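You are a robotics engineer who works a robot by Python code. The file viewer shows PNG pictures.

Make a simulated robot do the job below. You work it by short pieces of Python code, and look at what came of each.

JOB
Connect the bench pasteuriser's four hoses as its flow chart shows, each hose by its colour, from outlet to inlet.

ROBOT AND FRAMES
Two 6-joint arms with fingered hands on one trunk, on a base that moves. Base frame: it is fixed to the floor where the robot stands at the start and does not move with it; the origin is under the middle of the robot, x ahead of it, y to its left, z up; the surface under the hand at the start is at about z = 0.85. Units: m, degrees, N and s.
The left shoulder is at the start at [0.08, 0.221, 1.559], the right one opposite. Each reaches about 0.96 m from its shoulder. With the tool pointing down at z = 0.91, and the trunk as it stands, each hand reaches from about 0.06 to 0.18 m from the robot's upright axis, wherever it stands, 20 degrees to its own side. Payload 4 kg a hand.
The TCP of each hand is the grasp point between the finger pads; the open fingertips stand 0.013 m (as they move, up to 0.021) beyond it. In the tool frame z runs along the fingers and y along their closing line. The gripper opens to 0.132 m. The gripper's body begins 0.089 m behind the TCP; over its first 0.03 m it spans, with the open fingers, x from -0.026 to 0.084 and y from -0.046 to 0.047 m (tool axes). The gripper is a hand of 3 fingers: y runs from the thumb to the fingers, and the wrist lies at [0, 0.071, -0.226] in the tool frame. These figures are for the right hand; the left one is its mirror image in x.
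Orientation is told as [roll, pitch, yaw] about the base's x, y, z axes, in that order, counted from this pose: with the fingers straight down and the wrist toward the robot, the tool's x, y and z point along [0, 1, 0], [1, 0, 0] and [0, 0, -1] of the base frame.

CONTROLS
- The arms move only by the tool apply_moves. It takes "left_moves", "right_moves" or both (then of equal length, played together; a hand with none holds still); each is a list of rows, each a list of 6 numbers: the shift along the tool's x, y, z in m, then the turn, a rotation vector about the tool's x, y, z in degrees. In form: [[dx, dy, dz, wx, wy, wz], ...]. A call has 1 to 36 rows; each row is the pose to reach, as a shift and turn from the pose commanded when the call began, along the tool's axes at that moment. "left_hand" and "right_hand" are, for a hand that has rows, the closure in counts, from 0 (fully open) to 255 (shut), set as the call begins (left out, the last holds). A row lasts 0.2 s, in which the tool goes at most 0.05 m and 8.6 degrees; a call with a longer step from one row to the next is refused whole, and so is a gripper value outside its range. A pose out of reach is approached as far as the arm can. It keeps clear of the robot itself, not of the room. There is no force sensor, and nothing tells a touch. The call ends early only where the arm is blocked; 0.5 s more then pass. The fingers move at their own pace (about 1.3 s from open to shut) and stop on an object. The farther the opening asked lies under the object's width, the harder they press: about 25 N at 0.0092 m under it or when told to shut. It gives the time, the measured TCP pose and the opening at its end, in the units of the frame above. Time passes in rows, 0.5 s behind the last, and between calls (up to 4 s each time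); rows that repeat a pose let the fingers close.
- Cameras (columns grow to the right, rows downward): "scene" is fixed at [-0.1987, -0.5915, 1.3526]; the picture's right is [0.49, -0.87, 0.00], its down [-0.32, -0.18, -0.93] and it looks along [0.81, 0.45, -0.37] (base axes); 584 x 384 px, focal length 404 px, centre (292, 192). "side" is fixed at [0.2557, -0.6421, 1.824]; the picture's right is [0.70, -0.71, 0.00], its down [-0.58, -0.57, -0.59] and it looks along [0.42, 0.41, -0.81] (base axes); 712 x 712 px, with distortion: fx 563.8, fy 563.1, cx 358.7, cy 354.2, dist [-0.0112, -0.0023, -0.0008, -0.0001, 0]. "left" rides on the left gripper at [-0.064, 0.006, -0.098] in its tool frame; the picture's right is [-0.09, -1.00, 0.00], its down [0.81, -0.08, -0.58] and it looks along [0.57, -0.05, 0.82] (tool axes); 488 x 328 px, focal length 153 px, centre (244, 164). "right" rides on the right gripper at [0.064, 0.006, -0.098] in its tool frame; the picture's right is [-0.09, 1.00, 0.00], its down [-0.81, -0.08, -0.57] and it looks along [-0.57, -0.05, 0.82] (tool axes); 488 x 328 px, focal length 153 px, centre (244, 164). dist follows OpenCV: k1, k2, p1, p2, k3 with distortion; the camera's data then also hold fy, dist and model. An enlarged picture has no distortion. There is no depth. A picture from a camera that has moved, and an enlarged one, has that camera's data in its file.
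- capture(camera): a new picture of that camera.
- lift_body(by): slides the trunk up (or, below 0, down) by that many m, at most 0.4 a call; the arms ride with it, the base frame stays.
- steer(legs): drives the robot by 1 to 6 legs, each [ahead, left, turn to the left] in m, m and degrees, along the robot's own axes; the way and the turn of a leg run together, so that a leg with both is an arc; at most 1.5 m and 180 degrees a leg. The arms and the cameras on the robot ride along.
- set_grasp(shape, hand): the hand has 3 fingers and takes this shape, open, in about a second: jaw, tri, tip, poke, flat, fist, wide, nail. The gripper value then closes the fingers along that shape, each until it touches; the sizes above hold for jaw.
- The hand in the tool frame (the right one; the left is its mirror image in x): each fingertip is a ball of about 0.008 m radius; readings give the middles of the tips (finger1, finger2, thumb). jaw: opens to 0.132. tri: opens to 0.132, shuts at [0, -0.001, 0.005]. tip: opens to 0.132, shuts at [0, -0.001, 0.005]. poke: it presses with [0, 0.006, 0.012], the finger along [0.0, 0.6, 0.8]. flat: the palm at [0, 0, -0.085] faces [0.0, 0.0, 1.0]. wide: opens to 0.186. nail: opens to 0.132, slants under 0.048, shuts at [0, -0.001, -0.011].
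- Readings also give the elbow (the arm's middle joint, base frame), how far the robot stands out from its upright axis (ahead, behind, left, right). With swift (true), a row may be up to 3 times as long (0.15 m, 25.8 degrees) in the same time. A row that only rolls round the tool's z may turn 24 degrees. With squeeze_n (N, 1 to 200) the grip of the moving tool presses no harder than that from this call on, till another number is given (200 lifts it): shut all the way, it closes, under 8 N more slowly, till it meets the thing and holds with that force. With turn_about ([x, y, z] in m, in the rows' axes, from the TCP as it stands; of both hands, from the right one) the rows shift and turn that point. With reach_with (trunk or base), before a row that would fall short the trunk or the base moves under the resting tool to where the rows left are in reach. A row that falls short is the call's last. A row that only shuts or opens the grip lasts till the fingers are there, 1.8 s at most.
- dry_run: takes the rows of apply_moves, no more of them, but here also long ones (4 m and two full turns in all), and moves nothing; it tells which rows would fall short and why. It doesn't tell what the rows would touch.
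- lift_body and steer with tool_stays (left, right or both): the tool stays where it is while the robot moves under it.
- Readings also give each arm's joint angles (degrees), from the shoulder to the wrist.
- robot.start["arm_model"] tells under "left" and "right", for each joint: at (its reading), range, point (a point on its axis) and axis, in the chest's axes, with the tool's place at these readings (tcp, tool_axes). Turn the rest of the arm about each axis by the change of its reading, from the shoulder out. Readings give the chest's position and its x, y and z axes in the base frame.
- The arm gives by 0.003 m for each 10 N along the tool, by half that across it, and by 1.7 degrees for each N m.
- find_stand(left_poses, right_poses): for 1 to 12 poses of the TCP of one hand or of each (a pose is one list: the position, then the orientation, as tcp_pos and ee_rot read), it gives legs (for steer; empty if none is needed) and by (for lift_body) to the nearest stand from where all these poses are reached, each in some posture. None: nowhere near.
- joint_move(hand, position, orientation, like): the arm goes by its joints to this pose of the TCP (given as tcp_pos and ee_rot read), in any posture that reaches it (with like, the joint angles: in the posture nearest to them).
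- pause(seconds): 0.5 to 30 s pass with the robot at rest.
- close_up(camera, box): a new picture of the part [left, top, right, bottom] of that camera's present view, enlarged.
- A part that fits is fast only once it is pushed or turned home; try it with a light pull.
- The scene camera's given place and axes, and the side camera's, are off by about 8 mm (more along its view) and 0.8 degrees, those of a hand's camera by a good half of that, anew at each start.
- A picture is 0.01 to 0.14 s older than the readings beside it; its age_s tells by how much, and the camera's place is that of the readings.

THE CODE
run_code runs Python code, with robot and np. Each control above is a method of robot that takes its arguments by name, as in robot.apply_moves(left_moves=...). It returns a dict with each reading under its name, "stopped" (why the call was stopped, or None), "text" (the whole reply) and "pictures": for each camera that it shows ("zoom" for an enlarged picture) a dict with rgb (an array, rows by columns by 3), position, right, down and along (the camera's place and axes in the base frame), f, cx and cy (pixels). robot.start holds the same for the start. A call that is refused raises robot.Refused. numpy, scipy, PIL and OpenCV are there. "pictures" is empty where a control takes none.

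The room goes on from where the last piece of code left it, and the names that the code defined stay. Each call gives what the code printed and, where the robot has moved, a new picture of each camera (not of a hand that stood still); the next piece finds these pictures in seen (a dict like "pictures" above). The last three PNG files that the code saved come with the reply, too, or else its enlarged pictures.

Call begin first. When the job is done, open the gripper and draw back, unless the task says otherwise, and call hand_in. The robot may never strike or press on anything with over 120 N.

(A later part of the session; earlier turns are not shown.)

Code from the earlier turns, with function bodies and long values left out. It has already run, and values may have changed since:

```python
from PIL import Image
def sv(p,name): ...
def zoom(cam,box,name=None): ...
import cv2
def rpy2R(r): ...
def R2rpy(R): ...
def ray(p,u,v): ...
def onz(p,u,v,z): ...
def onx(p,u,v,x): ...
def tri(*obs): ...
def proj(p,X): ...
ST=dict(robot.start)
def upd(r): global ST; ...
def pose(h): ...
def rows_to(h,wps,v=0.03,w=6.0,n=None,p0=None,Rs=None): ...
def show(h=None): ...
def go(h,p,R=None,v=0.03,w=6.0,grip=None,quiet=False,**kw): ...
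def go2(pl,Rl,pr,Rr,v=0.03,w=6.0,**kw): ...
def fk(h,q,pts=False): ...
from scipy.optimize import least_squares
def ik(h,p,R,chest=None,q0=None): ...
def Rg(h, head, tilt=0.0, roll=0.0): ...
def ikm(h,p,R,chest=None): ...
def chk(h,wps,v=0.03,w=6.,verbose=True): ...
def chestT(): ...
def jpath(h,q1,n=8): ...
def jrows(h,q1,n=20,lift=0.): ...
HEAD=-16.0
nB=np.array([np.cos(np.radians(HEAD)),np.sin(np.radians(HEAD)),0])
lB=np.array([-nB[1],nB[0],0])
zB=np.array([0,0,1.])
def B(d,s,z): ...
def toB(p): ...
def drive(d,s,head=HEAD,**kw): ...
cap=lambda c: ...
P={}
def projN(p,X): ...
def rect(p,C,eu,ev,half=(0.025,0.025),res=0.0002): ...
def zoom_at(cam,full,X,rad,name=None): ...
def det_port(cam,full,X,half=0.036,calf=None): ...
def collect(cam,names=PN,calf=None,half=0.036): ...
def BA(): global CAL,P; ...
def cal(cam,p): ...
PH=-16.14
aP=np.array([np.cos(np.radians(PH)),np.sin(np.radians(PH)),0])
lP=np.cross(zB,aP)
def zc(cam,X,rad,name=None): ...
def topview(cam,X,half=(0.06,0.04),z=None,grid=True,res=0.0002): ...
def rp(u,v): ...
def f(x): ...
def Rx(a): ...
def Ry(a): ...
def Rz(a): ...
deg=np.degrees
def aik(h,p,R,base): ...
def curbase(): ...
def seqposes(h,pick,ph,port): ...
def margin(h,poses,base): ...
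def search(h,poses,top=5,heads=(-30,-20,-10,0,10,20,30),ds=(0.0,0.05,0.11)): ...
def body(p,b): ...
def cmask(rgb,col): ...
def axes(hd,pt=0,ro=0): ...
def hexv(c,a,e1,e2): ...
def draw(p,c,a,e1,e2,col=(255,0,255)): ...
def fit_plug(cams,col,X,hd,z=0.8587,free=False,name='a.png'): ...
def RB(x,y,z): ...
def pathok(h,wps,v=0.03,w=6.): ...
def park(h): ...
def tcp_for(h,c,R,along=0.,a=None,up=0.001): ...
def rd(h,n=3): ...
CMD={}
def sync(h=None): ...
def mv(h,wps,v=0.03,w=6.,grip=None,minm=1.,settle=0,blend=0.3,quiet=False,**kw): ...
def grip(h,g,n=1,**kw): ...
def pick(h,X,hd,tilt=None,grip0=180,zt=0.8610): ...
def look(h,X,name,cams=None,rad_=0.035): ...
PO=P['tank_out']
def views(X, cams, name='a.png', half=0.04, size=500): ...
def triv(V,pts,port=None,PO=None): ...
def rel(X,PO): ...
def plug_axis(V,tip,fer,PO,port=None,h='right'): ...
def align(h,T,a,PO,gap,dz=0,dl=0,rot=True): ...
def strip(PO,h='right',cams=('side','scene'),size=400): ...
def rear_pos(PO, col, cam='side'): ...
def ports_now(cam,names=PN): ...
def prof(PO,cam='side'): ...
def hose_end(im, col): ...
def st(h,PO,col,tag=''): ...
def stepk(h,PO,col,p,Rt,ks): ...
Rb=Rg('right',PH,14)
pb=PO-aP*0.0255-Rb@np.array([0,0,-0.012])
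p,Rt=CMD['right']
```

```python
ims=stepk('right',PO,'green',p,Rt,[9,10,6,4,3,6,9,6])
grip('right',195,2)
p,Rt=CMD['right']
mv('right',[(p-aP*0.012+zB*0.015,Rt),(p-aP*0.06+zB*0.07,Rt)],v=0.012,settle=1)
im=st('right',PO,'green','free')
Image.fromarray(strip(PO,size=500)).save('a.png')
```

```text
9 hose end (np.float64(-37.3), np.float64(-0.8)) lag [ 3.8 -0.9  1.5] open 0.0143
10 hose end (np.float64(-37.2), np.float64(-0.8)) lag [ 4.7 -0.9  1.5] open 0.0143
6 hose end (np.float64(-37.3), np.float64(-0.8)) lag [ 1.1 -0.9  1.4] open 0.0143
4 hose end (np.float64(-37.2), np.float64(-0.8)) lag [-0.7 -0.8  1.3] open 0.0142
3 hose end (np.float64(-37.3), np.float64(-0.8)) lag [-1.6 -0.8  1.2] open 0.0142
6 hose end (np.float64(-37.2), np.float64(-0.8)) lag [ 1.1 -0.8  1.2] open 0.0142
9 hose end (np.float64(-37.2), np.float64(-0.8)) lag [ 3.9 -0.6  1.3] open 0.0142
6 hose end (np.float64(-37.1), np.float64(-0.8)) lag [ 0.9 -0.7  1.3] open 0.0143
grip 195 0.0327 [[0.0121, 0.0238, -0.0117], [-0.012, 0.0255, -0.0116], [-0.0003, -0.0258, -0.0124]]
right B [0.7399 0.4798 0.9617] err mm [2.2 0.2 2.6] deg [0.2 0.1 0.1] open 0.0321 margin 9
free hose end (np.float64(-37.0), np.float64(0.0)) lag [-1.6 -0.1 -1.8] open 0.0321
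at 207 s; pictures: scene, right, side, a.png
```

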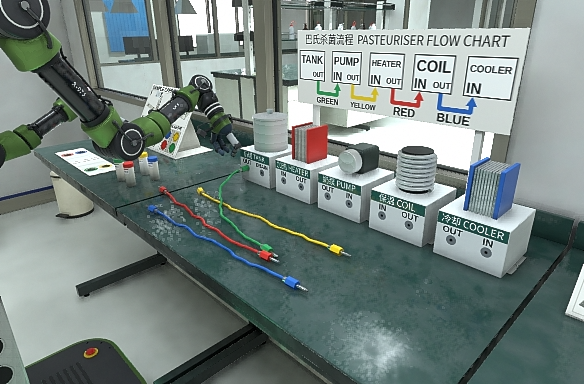

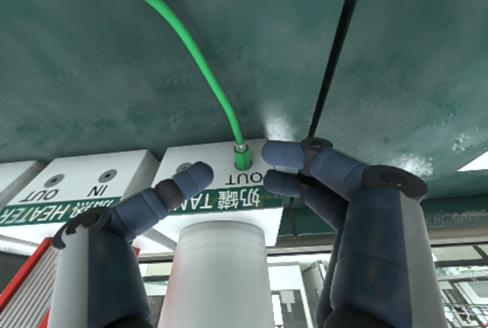

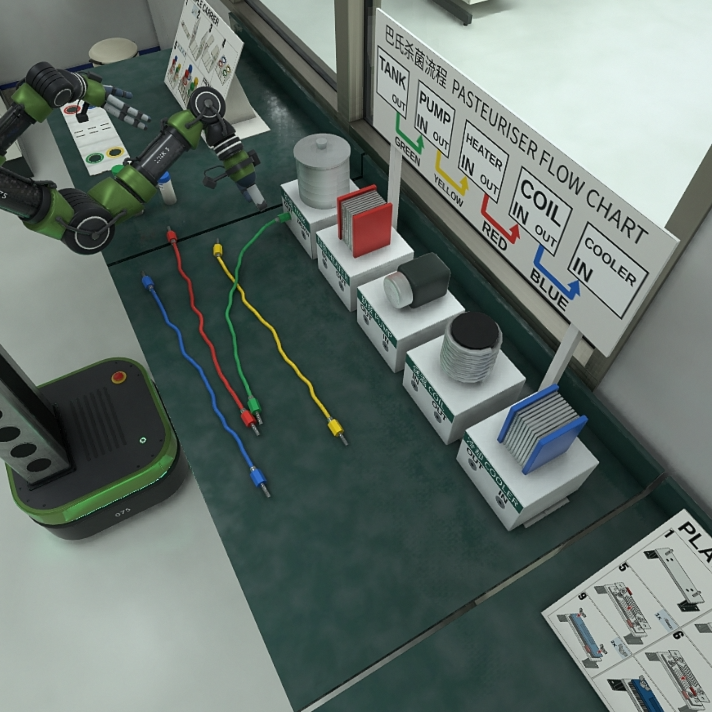

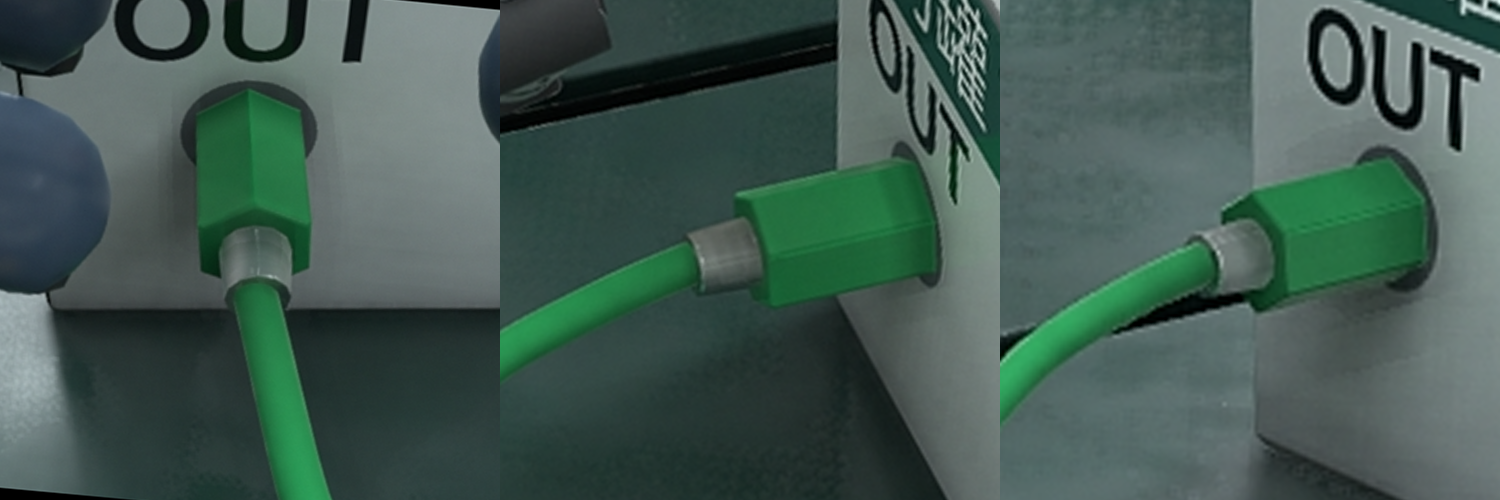

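```python
r=upd(robot.lift_body(by=0.17));sync()
def layout(name='a.png',z=0.857,cam='side',s0=0.08,d0=0.6,half=(0.55,0.26)):
    full=cal(cam,cap(cam));C=B(d0,s0,z);res_=0.0008
    cs=[proj(full,C+a*half[0]*lB+b*half[1]*nB) for a in(-1,1) for b in(-1,1)];cs=np.array(cs);H,W=full['rgb'].shape[:2]
    lo=np.clip(cs.min(0),0,[W,H]);hi=np.clip(cs.max(0),0,[W,H])
    p=cal(cam,zoom(cam,[int(lo[0]),int(lo[1]),int(hi[0]),int(hi[1])]))
    im=rect(p,C,-lB,-nB,half,res_).copy()
    for s in np.arange(-0.6,0.8,0.1):
        u=int((half[0]-(s-s0))/res_);cv2.putText(im,'%.1f'%s,(u-12,14),0,0.45,(255,0,255),1)
        for d in np.arange(0.4,0.85,0.1):
            v=int((half[1]-(d-d0))/res_);cv2.circle(im,(u,v),2,(255,255,255),-1);cv2.putText(im,'%.1f'%d,(2,v+4),0,0.45,(255,0,255),1)
    Image.fromarray(im).save(name)
layout()
```

```text
at 210 s; pictures: scene, right, left, side, a.png
```

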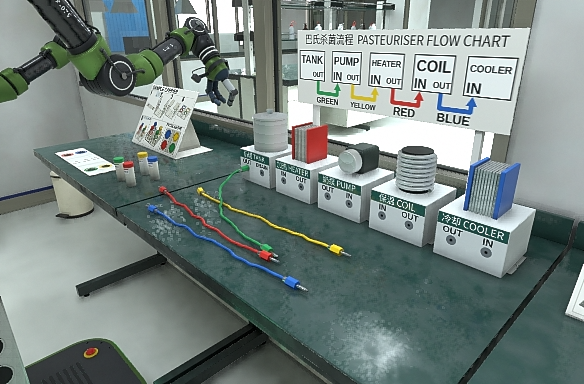

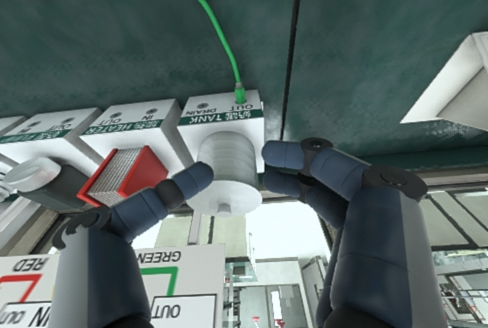

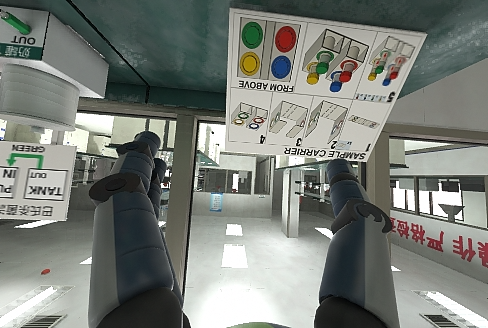

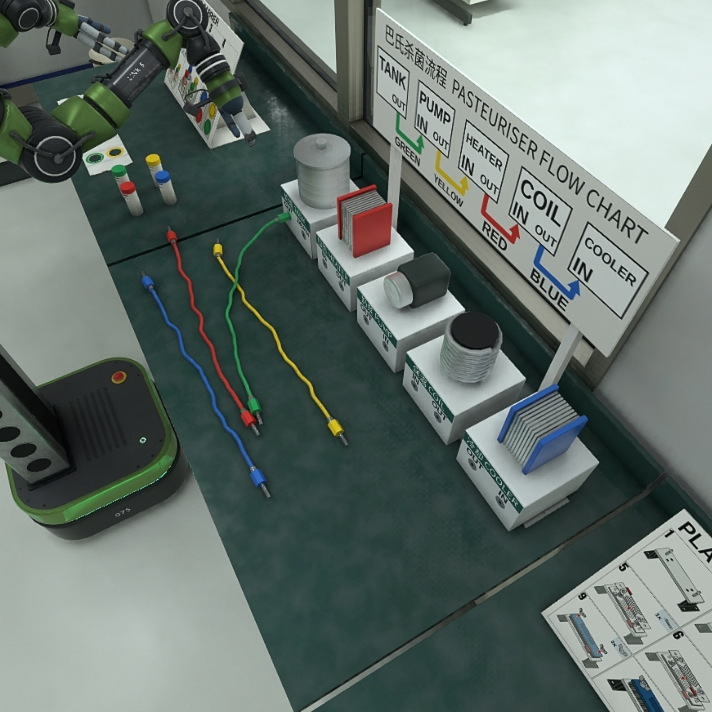

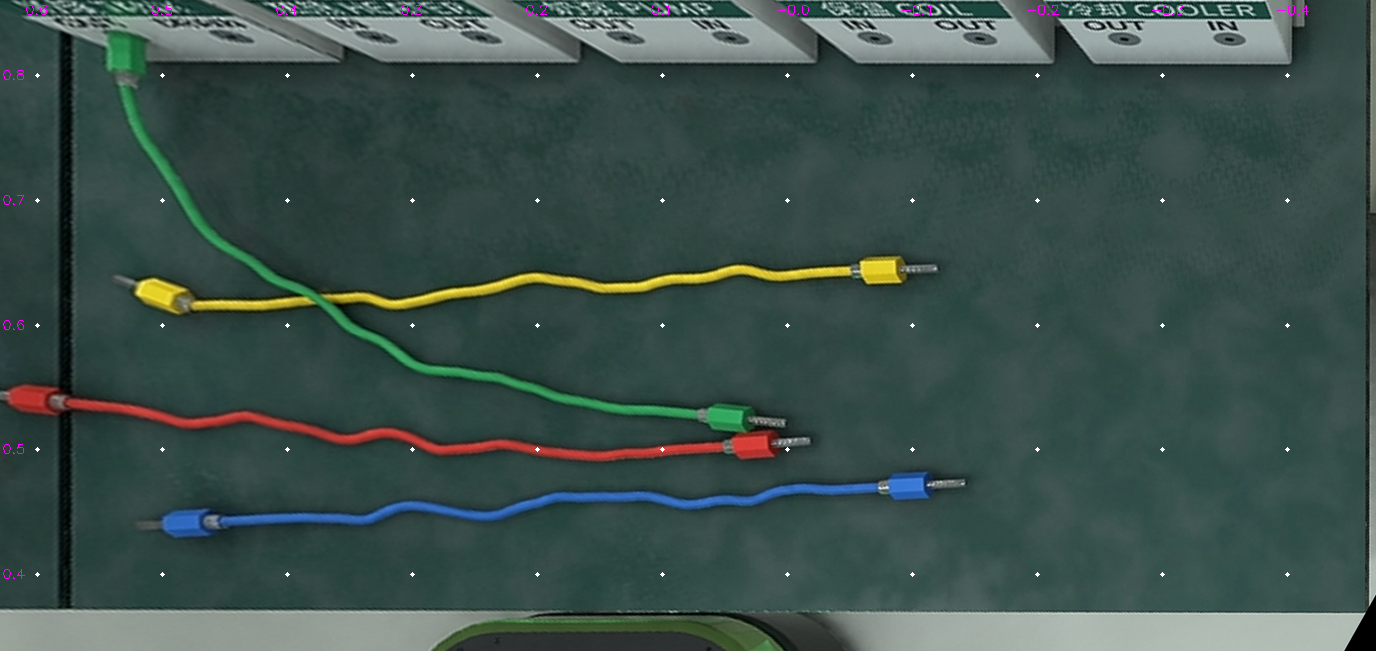

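```python
def ins_poses(h,PO): return [(PO-aP*0.085-zB*0.052,Rg(h,PH,8)),(PO-aP*0.05-zB*0.012,Rg(h,PH,0)),(PO-aP*0.016-zB*0.012,Rg(h,PH,14)),(PO-aP*0.07+zB*0.05,Rg(h,PH,14))]
def pick_poses(h,X,hd,up=0.04): return [(np.array([X[0],X[1],0.848+up]),Rg(h,hd,0)),(np.array([X[0],X[1],0.848]),Rg(h,hd,0))]
def pr(o): print([tuple(float(v) for v in t) for t in o])
X=B(0.58,0.06,0.859)
for h in('right','left'):
    print(h);pr(search(h,pick_poses(h,X,HEAD-90),heads=(0,),ds=(0.03,0.09,0.15)));pr(search(h,ins_poses(h,P['pump_in']),heads=(0,),ds=(0.09,0.15)))
pr(search('right',pick_poses('right',B(0.53,0.1,0),HEAD+90)+pick_poses('right',B(0.6,0.1,0),HEAD+90),heads=(0,),ds=(0.09,)))
```

```text
right
[(7.0, 0.15, 0.55, 0.0, 1.58), (5.2, 0.15, -0.1, 0.0, 1.5), (5.1, 0.15, 0.05, 0.0, 1.58), (4.2, 0.15, 0.5, 0.0, 1.58), (4.1, 0.09, 0.15, 0.0, 1.58)]
[(35.9, 0.15, 0.55, 0.0, 1.42), (34.6, 0.15, 0.4, 0.0, 1.5), (33.0, 0.15, 0.65, 0.0, 1.34), (32.4, 0.15, 0.45, 0.0, 1.5), (32.0, 0.15, 0.5, 0.0, 1.42)]
left
[(47.3, 0.15, -0.5, 0.0, 1.5), (47.1, 0.15, 0.2, 0.0, 1.5), (44.9, 0.15, 0.15, 0.0, 1.5), (44.0, 0.09, -0.5, 0.0, 1.5), (43.4, 0.15, -0.45, 0.0, 1.58)]
[(34.9, 0.15, -0.5, 0.0, 1.42), (33.8, 0.15, -0.4, 0.0, 1.5), (33.7, 0.15, -0.35, 0.0, 1.5), (31.1, 0.15, -0.45, 0.0, 1.42), (29.7, 0.15, -0.3, 0.0, 1.5)]
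[(41.9, 0.09, 0.65, 0.0, 1.5), (40.9, 0.09, -0.0, 0.0, 1.5), (37.3, 0.09, -0.1, 0.0, 1.42), (36.7, 0.09, 0.7, 0.0, 1.42), (36.7, 0.09, -0.05, 0.0, 1.42)]
at 210 s; pictures: none, as the robot has not moved
```

```python
def full_poses(h,X,hd,PO):
    a=pick_poses(h,X,hd,0.06);b=ins_poses(h,PO);dh=(PH-hd+180)%360-180
    mid=[(a[0][0]+(b[0][0]+zB*0.06-a[0][0])*s,Rg(h,hd+dh*s,0)) for s in(0.33,0.66,1)]
    return a+mid+b
def search2(h,poses,srange,ds,heads=(0,),top=6):
    o=[]
    for d in ds:
      for s in srange:
        for dh in heads:
          for cz in (1.58,1.54,1.5,1.46,1.42):
            b=B(d,s,0);o.append((round(margin(h,poses,(b[0],b[1],HEAD+dh,cz)),1),d,round(s,2),dh,cz))
    o.sort(reverse=True);pr(o[:top])
for d in(0.1,0.14,0.18): search2('left',full_poses('left',X,HEAD-90,P['pump_in']),np.arange(-0.13,0.25,0.03),(d,))
search2('left',full_poses('left',B(0.644,-0.079,0),HEAD-90,P['pump_out']),np.arange(-0.13,0.25,0.03),(0.14,0.18))
print(ST['stands out'])
```

```text
[(8.0, 0.1, -0.07, 0.0, 1.46), (6.9, 0.1, -0.01, 0.0, 1.42), (6.8, 0.1, -0.04, 0.0, 1.42), (6.7, 0.1, -0.07, 0.0, 1.42), (2.9, 0.1, -0.1, 0.0, 1.46), (2.0, 0.1, -0.1, 0.0, 1.42)]
[(12.7, 0.14, -0.04, 0.0, 1.5), (11.7, 0.14, -0.07, 0.0, 1.5), (7.9, 0.14, -0.07, 0.0, 1.46), (7.2, 0.14, 0.02, 0.0, 1.46), (7.2, 0.14, -0.04, 0.0, 1.46), (6.9, 0.14, -0.01, 0.0, 1.46)]
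[(15.2, 0.18, -0.07, 0.0, 1.54), (14.6, 0.18, -0.04, 0.0, 1.54), (11.0, 0.18, -0.1, 0.0, 1.58), (9.4, 0.18, -0.07, 0.0, 1.5), (9.2, 0.18, -0.01, 0.0, 1.54), (9.2, 0.18, -0.1, 0.0, 1.54)]
[(24.7, 0.18, -0.13, 0.0, 1.58), (22.8, 0.18, -0.1, 0.0, 1.58), (22.4, 0.18, -0.13, 0.0, 1.54), (21.9, 0.14, -0.13, 0.0, 1.54), (20.4, 0.18, -0.1, 0.0, 1.54), (19.8, 0.18, -0.07, 0.0, 1.58)]
[0.67, 0.29, 0.428, 0.31]
at 210 s; pictures: none, as the robot has not moved
```

```python
def park(h):
    sg=1 if h=='left' else -1;b=curbase()
    return mv(h,[(RB(0.46,sg*0.35,b[3]-0.46),Rg(h,b[2],45))],v=0.035,w=7)
def drive(d,s,head=HEAD,**kw):
    x,y,hh=ST['robot x, y, heading'];c=toB(np.array([x,y,0]));a=np.radians(hh);legs=[]
    way=[]
    if abs(s-c[1])>0.02:
        dm=min(d,c[0])
        if c[0]-dm>0.015: way.append((dm,c[1]))
        if d-dm>0.015: way.append((dm,s))
    way.append((d,s));cur=np.array([x,y])
    for dd,ss in way:
        t=B(dd,ss,0)[:2]-cur;cur=cur+t
        legs.append([float(t@[np.cos(a),np.sin(a)]),float(t@[-np.sin(a),np.cos(a)]),0.])
    if abs(head-hh)>1.5: legs.append([0,0,float(head-hh)])
    r=upd(robot.steer(legs=legs,**kw));x,y,hh=ST['robot x, y, heading'];print('base',toB(np.array([x,y,0])),hh);sync();return r
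def trunk(cz,**kw):
    r=upd(robot.lift_body(by=float(cz-ST['chest position'][2]),**kw));sync();print('chest z',ST['chest position'][2])
park('right')
drive(0.17,-0.05);trunk(1.54)
upd(robot.set_grasp(shape='jaw',hand='left'))
Xs=B(0.531,0.105,0.86);Rs_=Rg('left',HEAD-93,0)
mv('left',[(B(0.58,0.15,1.0),Rg('left',HEAD-45,15)),(Xs+zB*0.05,Rs_)],grip=212,settle=2)
_=look('left',Xs,'a.png',['left','side'],0.06)
```

```text
right B [0.5546 0.2582 1.1137] err mm [0.6 0.2 0.1] deg [-0.2 -0.   0. ] open 0.0321 margin 10
base [ 0.1688 -0.0469  0.    ] -15.5
chest z 1.5423
left B [0.5295 0.1059 0.9083] err mm [-1.5  0.9 -1.7] deg [-0.  -0.1  0.4] open 0.0217 margin 10
at 225 s; pictures: scene, right, left, side, a.png
```

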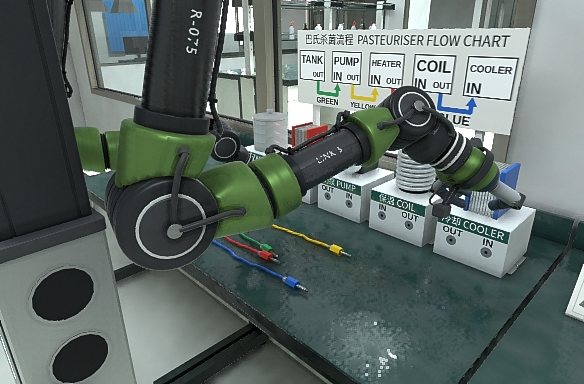

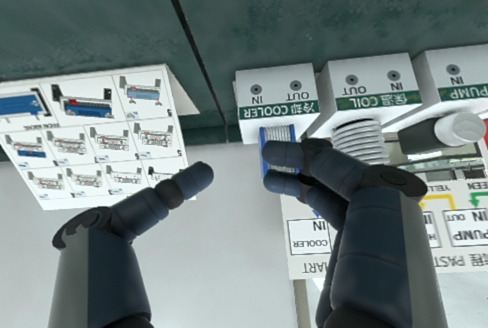

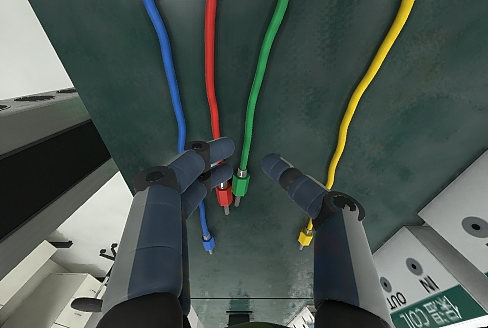

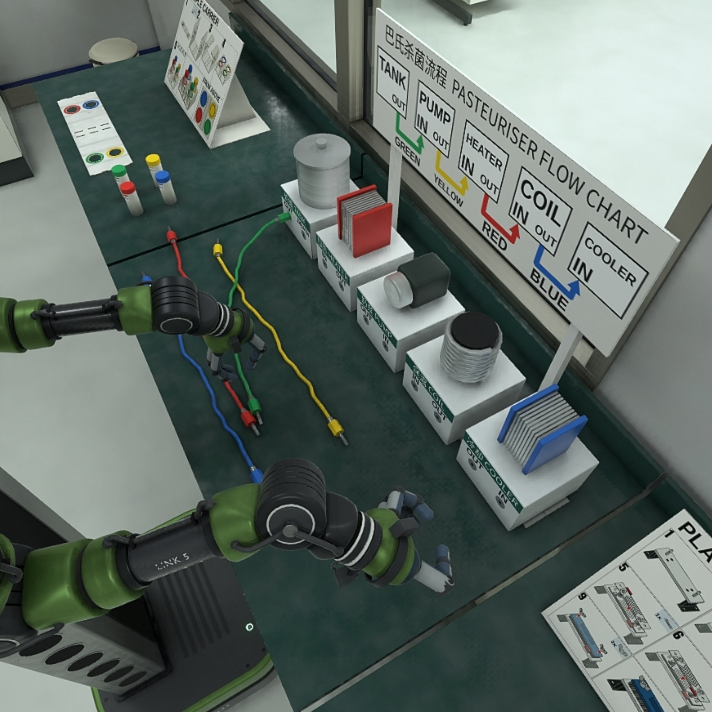

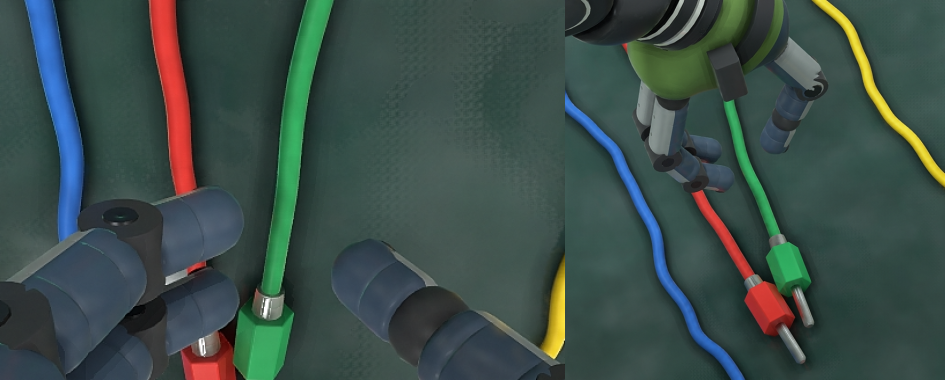

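```python
cl=cal('left',seen['left']);print([toB(onz(cl,u,v,0.854)) for u,v in((245,152),(249,120),(216,135))])
t=B(0.533,0.105,0.8645)
mv('left',[(t+zB*0.012,Rs_),(t,Rs_)],v=0.01,settle=1,blend=0,grip=216)
grip('left',236,1,squeeze_n=5)
t2=B(0.585,0.10,0.8645)
mv('left',[(t2,Rg('left',HEAD-88,0))],v=0.008,settle=1,blend=0)
grip('left',205,1)
mv('left',[(t2+zB*0.05-lB*0.04,None)],v=0.015,settle=1)
upd(robot.set_grasp(shape='nail',hand='left'));grip('left',150)
_=look('left',B(0.58,0.05,0.86),'b.png',['left','side'],0.06)
```

```text
[array([0.5298, 0.0852, 0.854 ]), array([0.5322, 0.1226, 0.854 ]), array([0.498, 0.105, 0.854])]
left B [0.534  0.1063 0.8643] err mm [ 1.   1.3 -0.2] deg [-0.1 -0.1 -0.2] open 0.0201 margin 11
grip 236 0.0088 [[-0.0117, 0.0131, 0.0047], [0.0121, 0.0117, 0.0045], [0.0002, -0.0125, 0.0046]]
left B [0.5851 0.1001 0.8639] err mm [ 0.1  0.1 -0.6] deg [ 0.2 -0.1 -0.2] open 0.0089 margin 12
grip 205 0.0249 [[-0.0117, 0.0199, 0.0051], [0.0119, 0.0203, 0.0055], [-0.0001, -0.0199, 0.0043]]
left B [0.5849 0.0604 0.9127] err mm [-0.1  0.4 -1.8] deg [ 0.2  0.  -0.1] open 0.0255 margin 18
grip 150 0.0545 [[-0.0117, 0.0337, -0.0058], [0.0126, 0.0342, -0.006], [-0.0002, -0.0347, -0.0079]]
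at 238 s; pictures: scene, left, side, b.png
```

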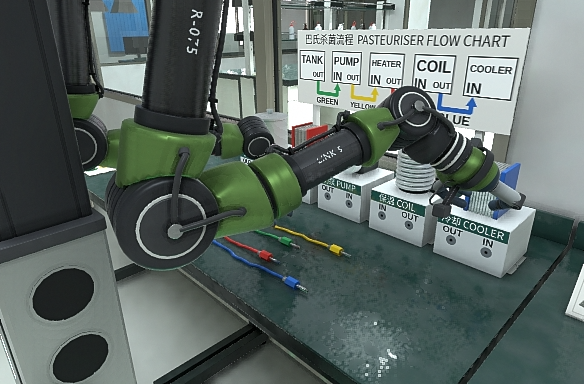

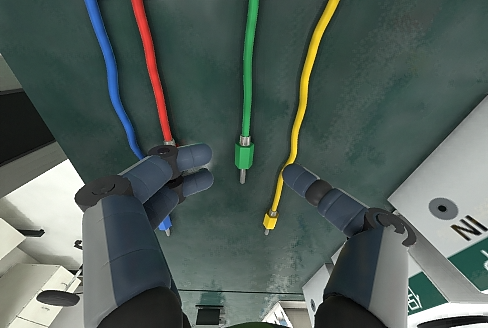

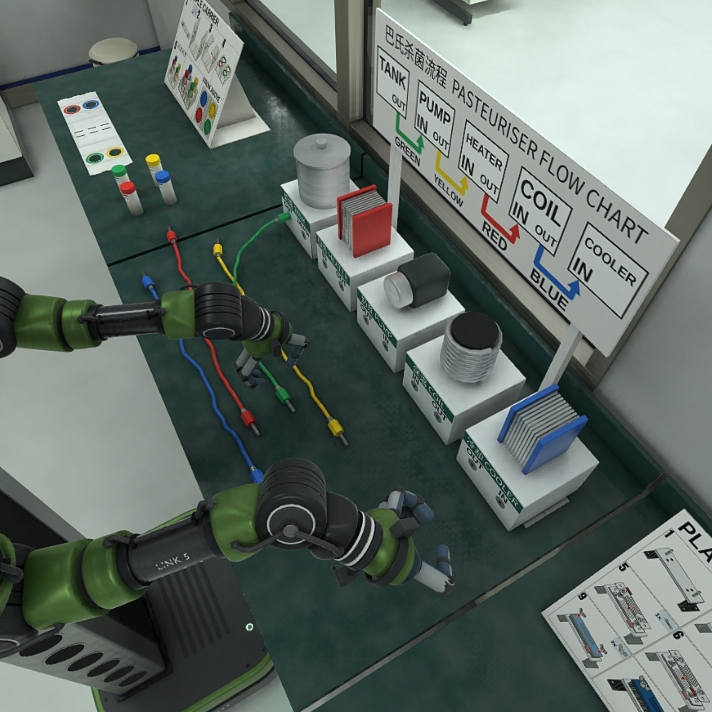

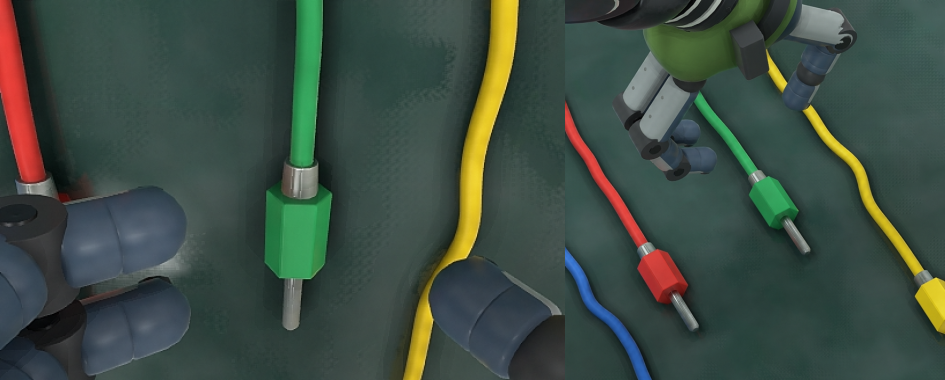

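```python
def pick(h,col,X,hd,cams=None):
    R=Rg(h,hd,0);mv(h,[(np.array([X[0],X[1],0.885]),R)],v=0.03,grip=183,settle=2)
    X,hd=fit_plug(cams or [h],col,X,hd,name='b.png')
    R=Rg(h,hd,0);t=np.array([X[0],X[1],0.858])
    mv(h,[(t,R)],v=0.01,settle=1,blend=0.3)
    t[2]=0.8472;mv(h,[(t,R)],v=0.005,settle=1,blend=0)
    grip(h,255,1,squeeze_n=5);upd(robot.pause(seconds=0.5))
    mv(h,[(t+zB*0.012,R)],v=0.006,settle=0)
    grip(h,255,1,squeeze_n=12)
    _=look(h,X+zB*0.012,'a.png',[h,'side'])
    return t,R,hd
X,hd=fit_plug(['left','side'],'green',B(0.585,0.04,0.859),HEAD-90,free=True,name='c.png')
t,R,hd=pick('left','green',X,hd)
```

```text
green B [0.5859 0.0367 0.8602] head,pitch,roll [-100.6041  -13.3487   -8.078 ] rms mm 0.69
left B [0.5851 0.0371 0.8855] err mm [-0.8  0.4  0.5] deg [-0.   0.1  0. ] open 0.0365 margin 28
green B [0.5863 0.0379 0.8587] head,pitch,roll [-102.0886   -0.0093   -0.0506] rms mm 0.6
left B [0.5857 0.0385 0.8581] err mm [-0.6  0.6  0.1] deg [ 0.1 -0.3  0.1] open 0.0364 margin 34
left B [0.5879 0.0386 0.848 ] err mm [1.6 0.7 0.8] deg [ 0.2 -0.4 -0. ] open 0.0367 margin 35
grip 255 0.0173 [[-0.0119, 0.0153, -0.0111], [0.0121, 0.0148, -0.0112], [-0.0004, -0.018, -0.0128]]
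left B [0.5875 0.0377 0.8605] err mm [ 1.2 -0.2  1.3] deg [ 0.1 -0.2  0.1] open 0.0161 margin 34
grip 255 0.0161 [[-0.0116, 0.0154, -0.0105], [0.0123, 0.0139, -0.0118], [0.0005, -0.017, -0.013]]
at 245 s; pictures: scene, left, side, c.png, b.png, a.png
```

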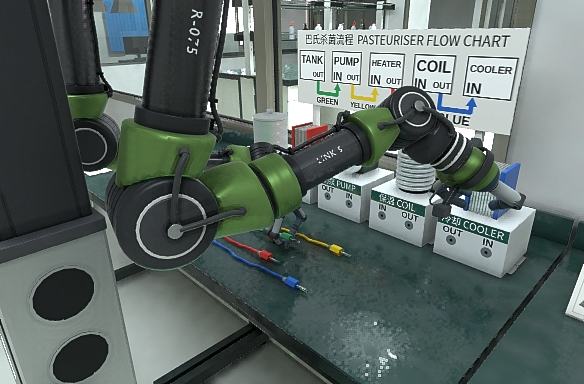

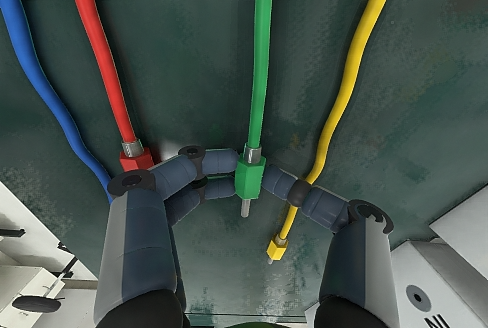

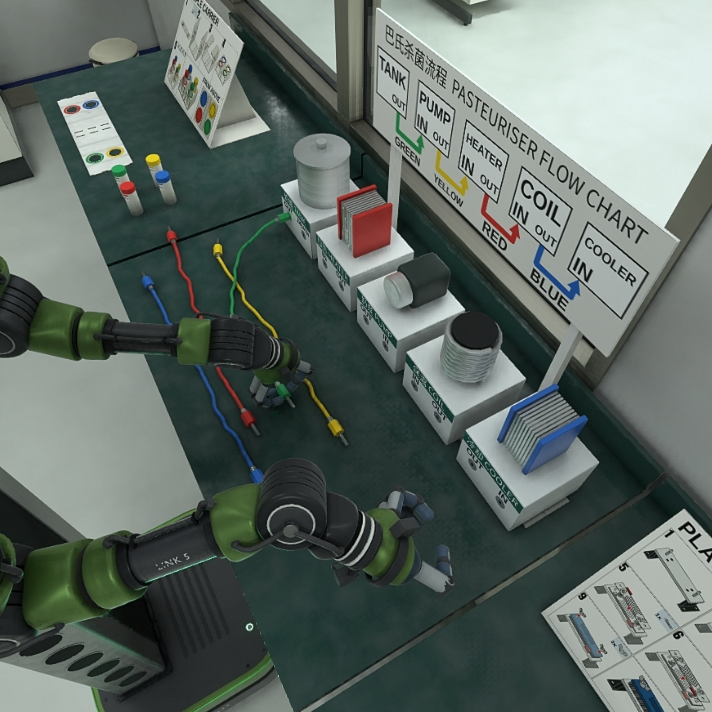

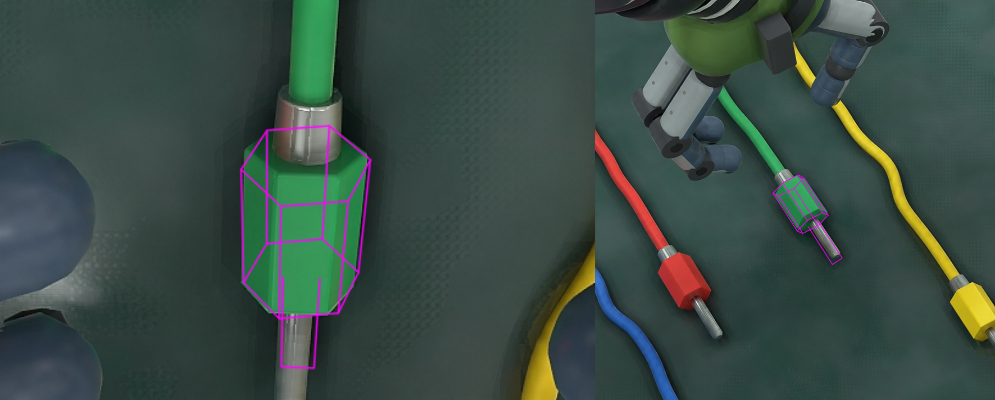

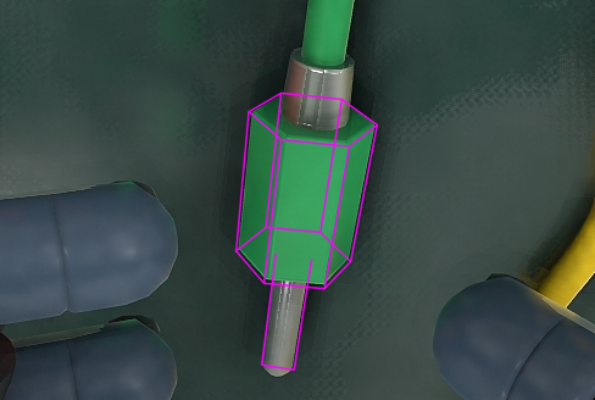

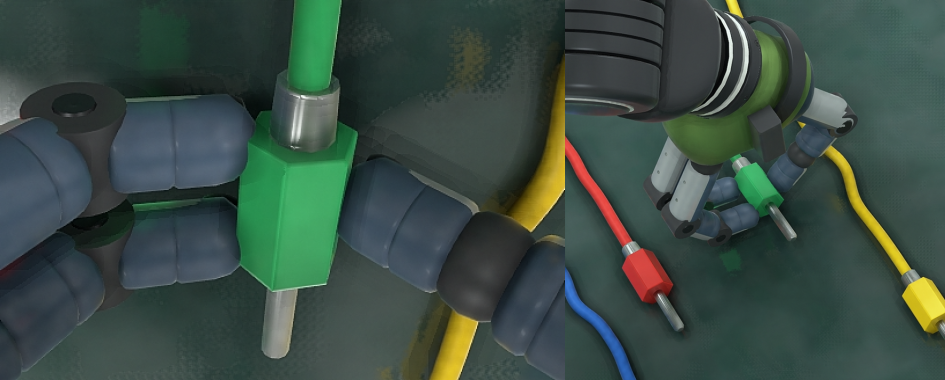

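```python
def stage(h,PO,back=0.085,lift=0.878,via=None,v=0.015):
    p,R=CMD[h];R8=Rg(h,PH,8);q=PO-aP*back;q[2]=lift
    w=[(np.array([p[0],p[1],lift]),R)]+(via or [])+[(q,R8)]
    mv(h,w,v=v,w=5)
    print(ST[h+'_fingertips'])
    q=q.copy();q[2]=0.8495
    mv(h,[(q,R8)],v=0.006,settle=2,blend=0,squeeze_n=5)
    print(ST[h+'_fingertips'])
    return q
PO=P['pump_in']
q=stage('left',PO)
V=views(q+aP*0.012+zB*0.012,['left','side','scene'],half=0.05,size=500)
```

```text
left B [0.729  0.0177 0.8792] err mm [ 2.1 -0.5  1.2] deg [ 0.1  0.1 -0.1] open 0.0158 margin 24
[[-0.0125, 0.014, -0.0125], [0.0119, 0.0153, -0.0127], [0.0003, -0.0162, -0.0138]]
left B [0.7275 0.0189 0.8483] err mm [ 0.6  0.7 -1.2] deg [ 0.1  0.1 -0.1] open 0.0159 margin 24
[[-0.0117, 0.0137, -0.0112], [0.0114, 0.0164, -0.0097], [0.0, -0.0173, -0.0128]]
at 253 s; pictures: scene, left, side, a.png
```

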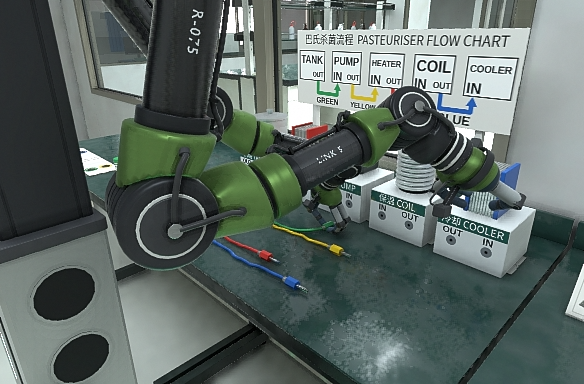

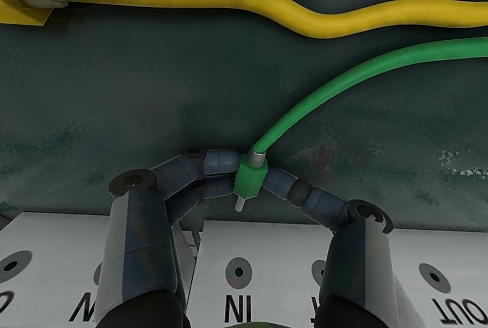

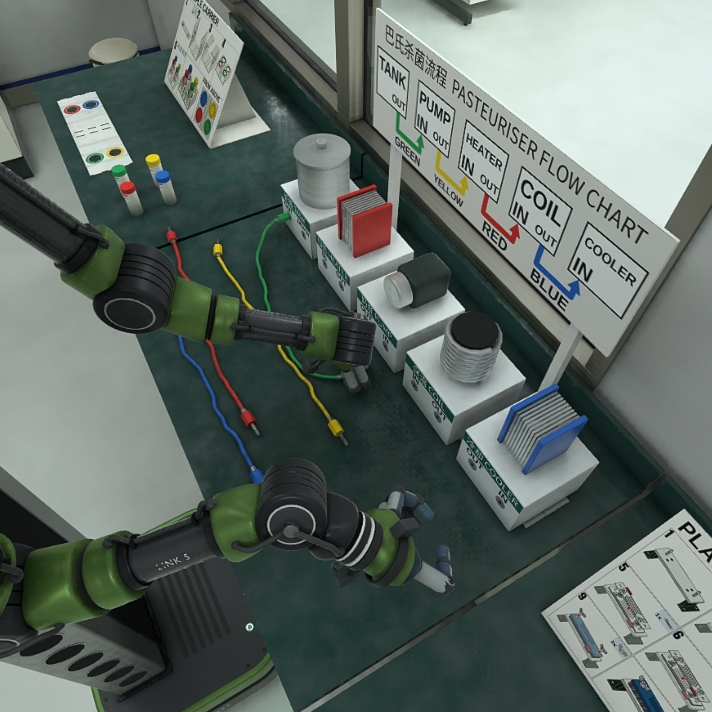

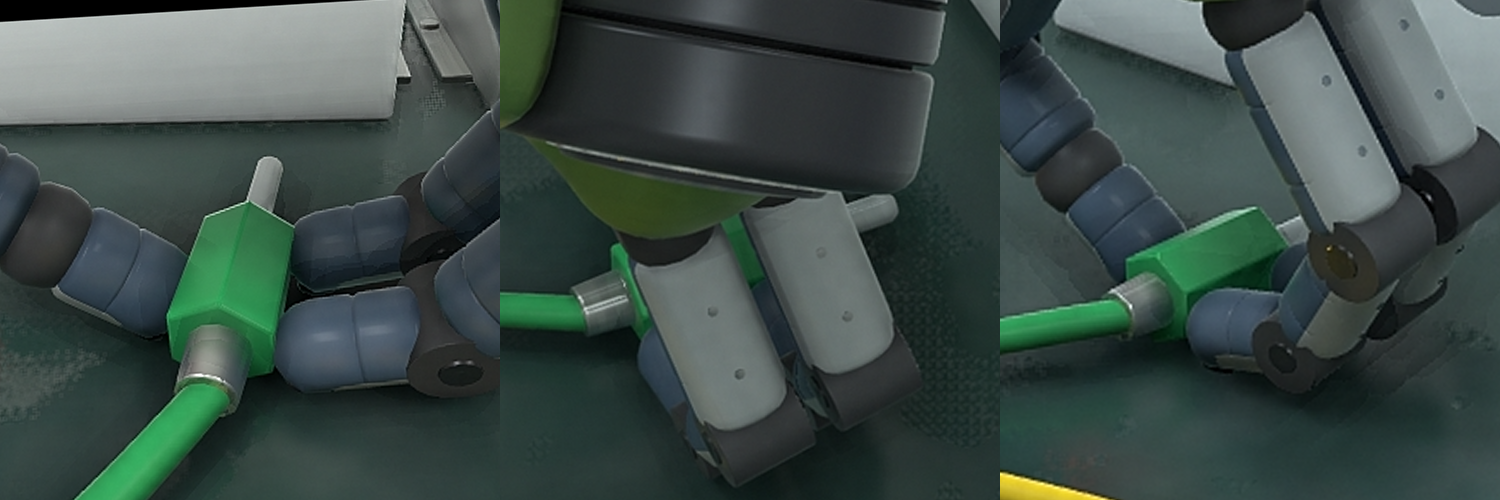

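```python
T,a=plug_axis(V,[(270,165),(394,207),None],[(204,394),(77,313),(122,317)],PO,h='left')
grip('left',255,1,squeeze_n=18)
pt,Rt=align('left',T,a,PO,0.012);print(R2rpy(Rt))
mv('left',[(CMD['left'][0]+[0,0,0.02],None),(pt,Rt)],v=0.015,settle=1)
print(ST['left_fingertips'])
V=views(PO-aP*0.04,['left','side'],half=0.05,size=700)
```

```text
tip [-42.3  -3.9 -38.3] res [1.1 1.1] [1.5 1.4 1.2] len 66.6 yaw -7.3 pitch 2.3 tool [ 0.0436  0.0045 -0.0079] [-0.0222 -0.0038 -0.0143]
grip 255 0.0154 [[-0.0118, 0.013, -0.011], [0.012, 0.015, -0.0105], [0.0001, -0.0158, -0.0141]]
[  5.6668   0.1481 -98.8746]
left B [0.758  0.0156 0.8883] err mm [ 1.5 -1.  -1.3] deg [0.1 0.1 0.1] open 0.0153 margin 22
[[-0.0118, 0.013, -0.011], [0.012, 0.015, -0.0105], [0.0001, -0.0158, -0.0141]]
at 260 s; pictures: scene, left, side, a.png
```

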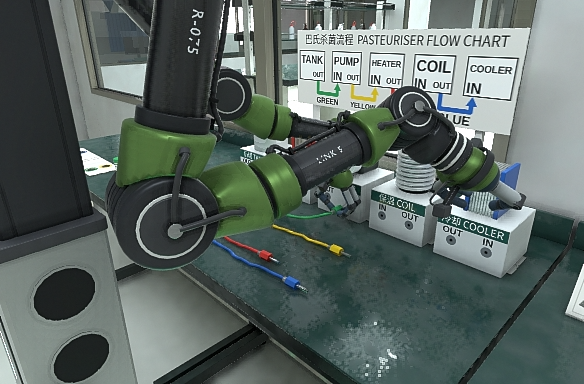

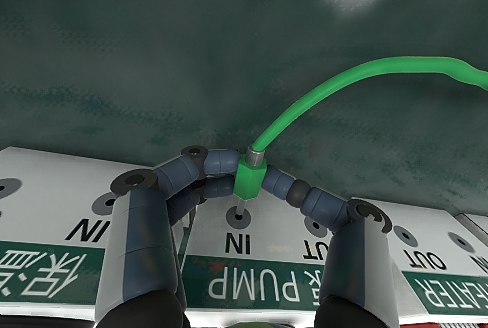

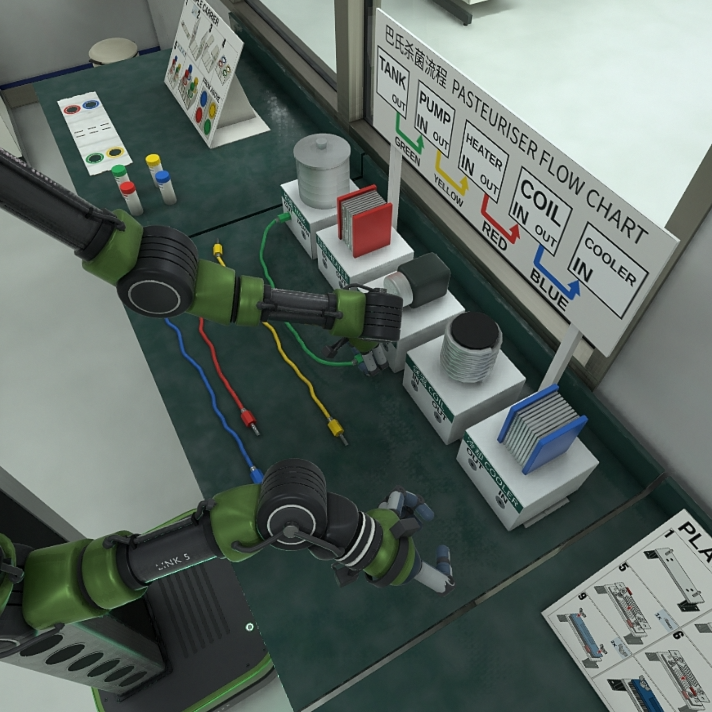

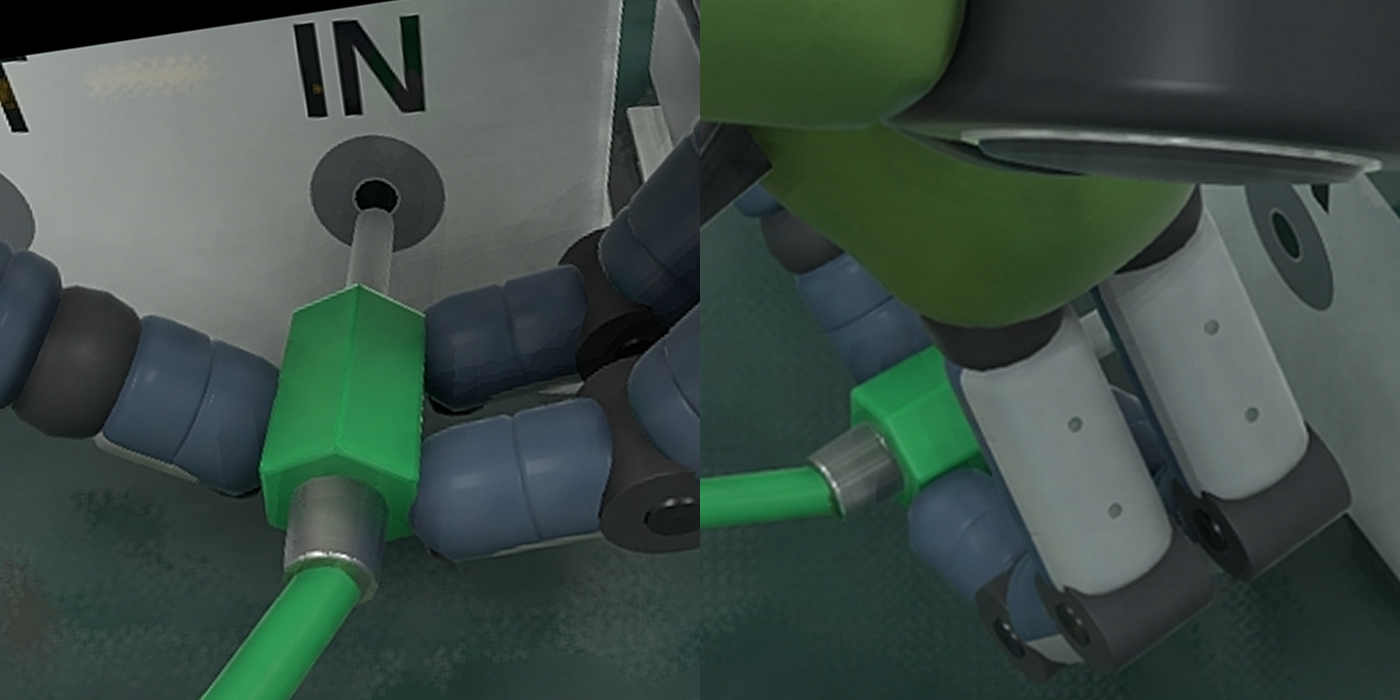

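```python
def fit_axis(V,PO,h,tip=None,fer=None,line=None,port=None,L=0.0667):
    n=len(V);tip=tip or [None]*n;fer=fer or [None]*n;line=line or [None]*n;port=port or [None]*n
    off=[(np.array(port[i])-projN(V[i],PO)) if port[i] is not None else np.zeros(2) for i in range(n)]
    def un(x):
        a=aP+lP*np.tan(x[3])+zB*np.tan(x[4]);return PO+aP*x[0]+lP*x[1]+zB*x[2],a/np.linalg.norm(a)
    def f(x):
        T,a=un(x);F=T-a*(L+x[5]);out=[x[5]/0.0003*0.25]
        for i,v in enumerate(V):
            sc_=v['f']/((PO-aP*.03-v['position'])@v['along'])/1000
            pT,pF=projN(v,T)+off[i],projN(v,F)+off[i]
            if tip[i] is not None: out+=list((pT-tip[i])/sc_)
            if fer[i] is not None: out+=list((pF-fer[i])/sc_)
            if line[i] is not None:
                u=(pT-pF)/np.linalg.norm(pT-pF)
                for q_ in line[i]: w=np.array(q_)-pF;out.append((u[0]*w[1]-u[1]*w[0])/sc_)
        return out
    s=least_squares(f,[-0.01,0,0,0,0,0],x_scale=[.001]*3+[.02]*2+[.001]);T,a=un(s.x);p,Rt=pose(h)
    print('tip',(s.x[:3]*1000).round(1),'yaw,pitch',deg(s.x[3:5]).round(1),'dL %.1f'%(s.x[5]*1000),'res',np.abs(s.fun).max().round(2),'tool',Rt.T@(T-p),Rt.T@a)
    return T,a
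args=dict(tip=[(375,223),None],fer=[(330,579),(128,489)],port=[(377,196),(587,236)])
T,a=fit_axis(V,PO,'left',**args)
T,a=fit_axis(V,PO,'left',line=[None,[(400,341)]],**args)
```

```text
tip [-12.3  -1.3   2.2] yaw,pitch [2.2 2.1] dL 0.0 res 0.25 tool [ 0.0426  0.004  -0.0103] [0.9942 0.0885 0.0608]
tip [-12.   -1.5   1.8] yaw,pitch [2. 2.] dL 0.1 res 0.4 tool [ 0.0429  0.0042 -0.0098] [0.9938 0.0932 0.0611]
at 260 s; pictures: none, as the robot has not moved
```

```python
pt,Rt=align('left',T,a,PO,0.004);print(R2rpy(Rt))
mv('left',[(pt,Rt)],v=0.004,w=3,settle=1,blend=0)
V=views(PO-aP*0.035,['left','side'],half=0.045,size=750)
```

```text
[   3.6165    0.4176 -100.8425]
left B [0.7643 0.0172 0.8893] err mm [-0.2 -2.1  0.4] deg [-0.   0.3  0. ] open 0.0153 margin 16
at 261 s; pictures: scene, left, side, a.png
```

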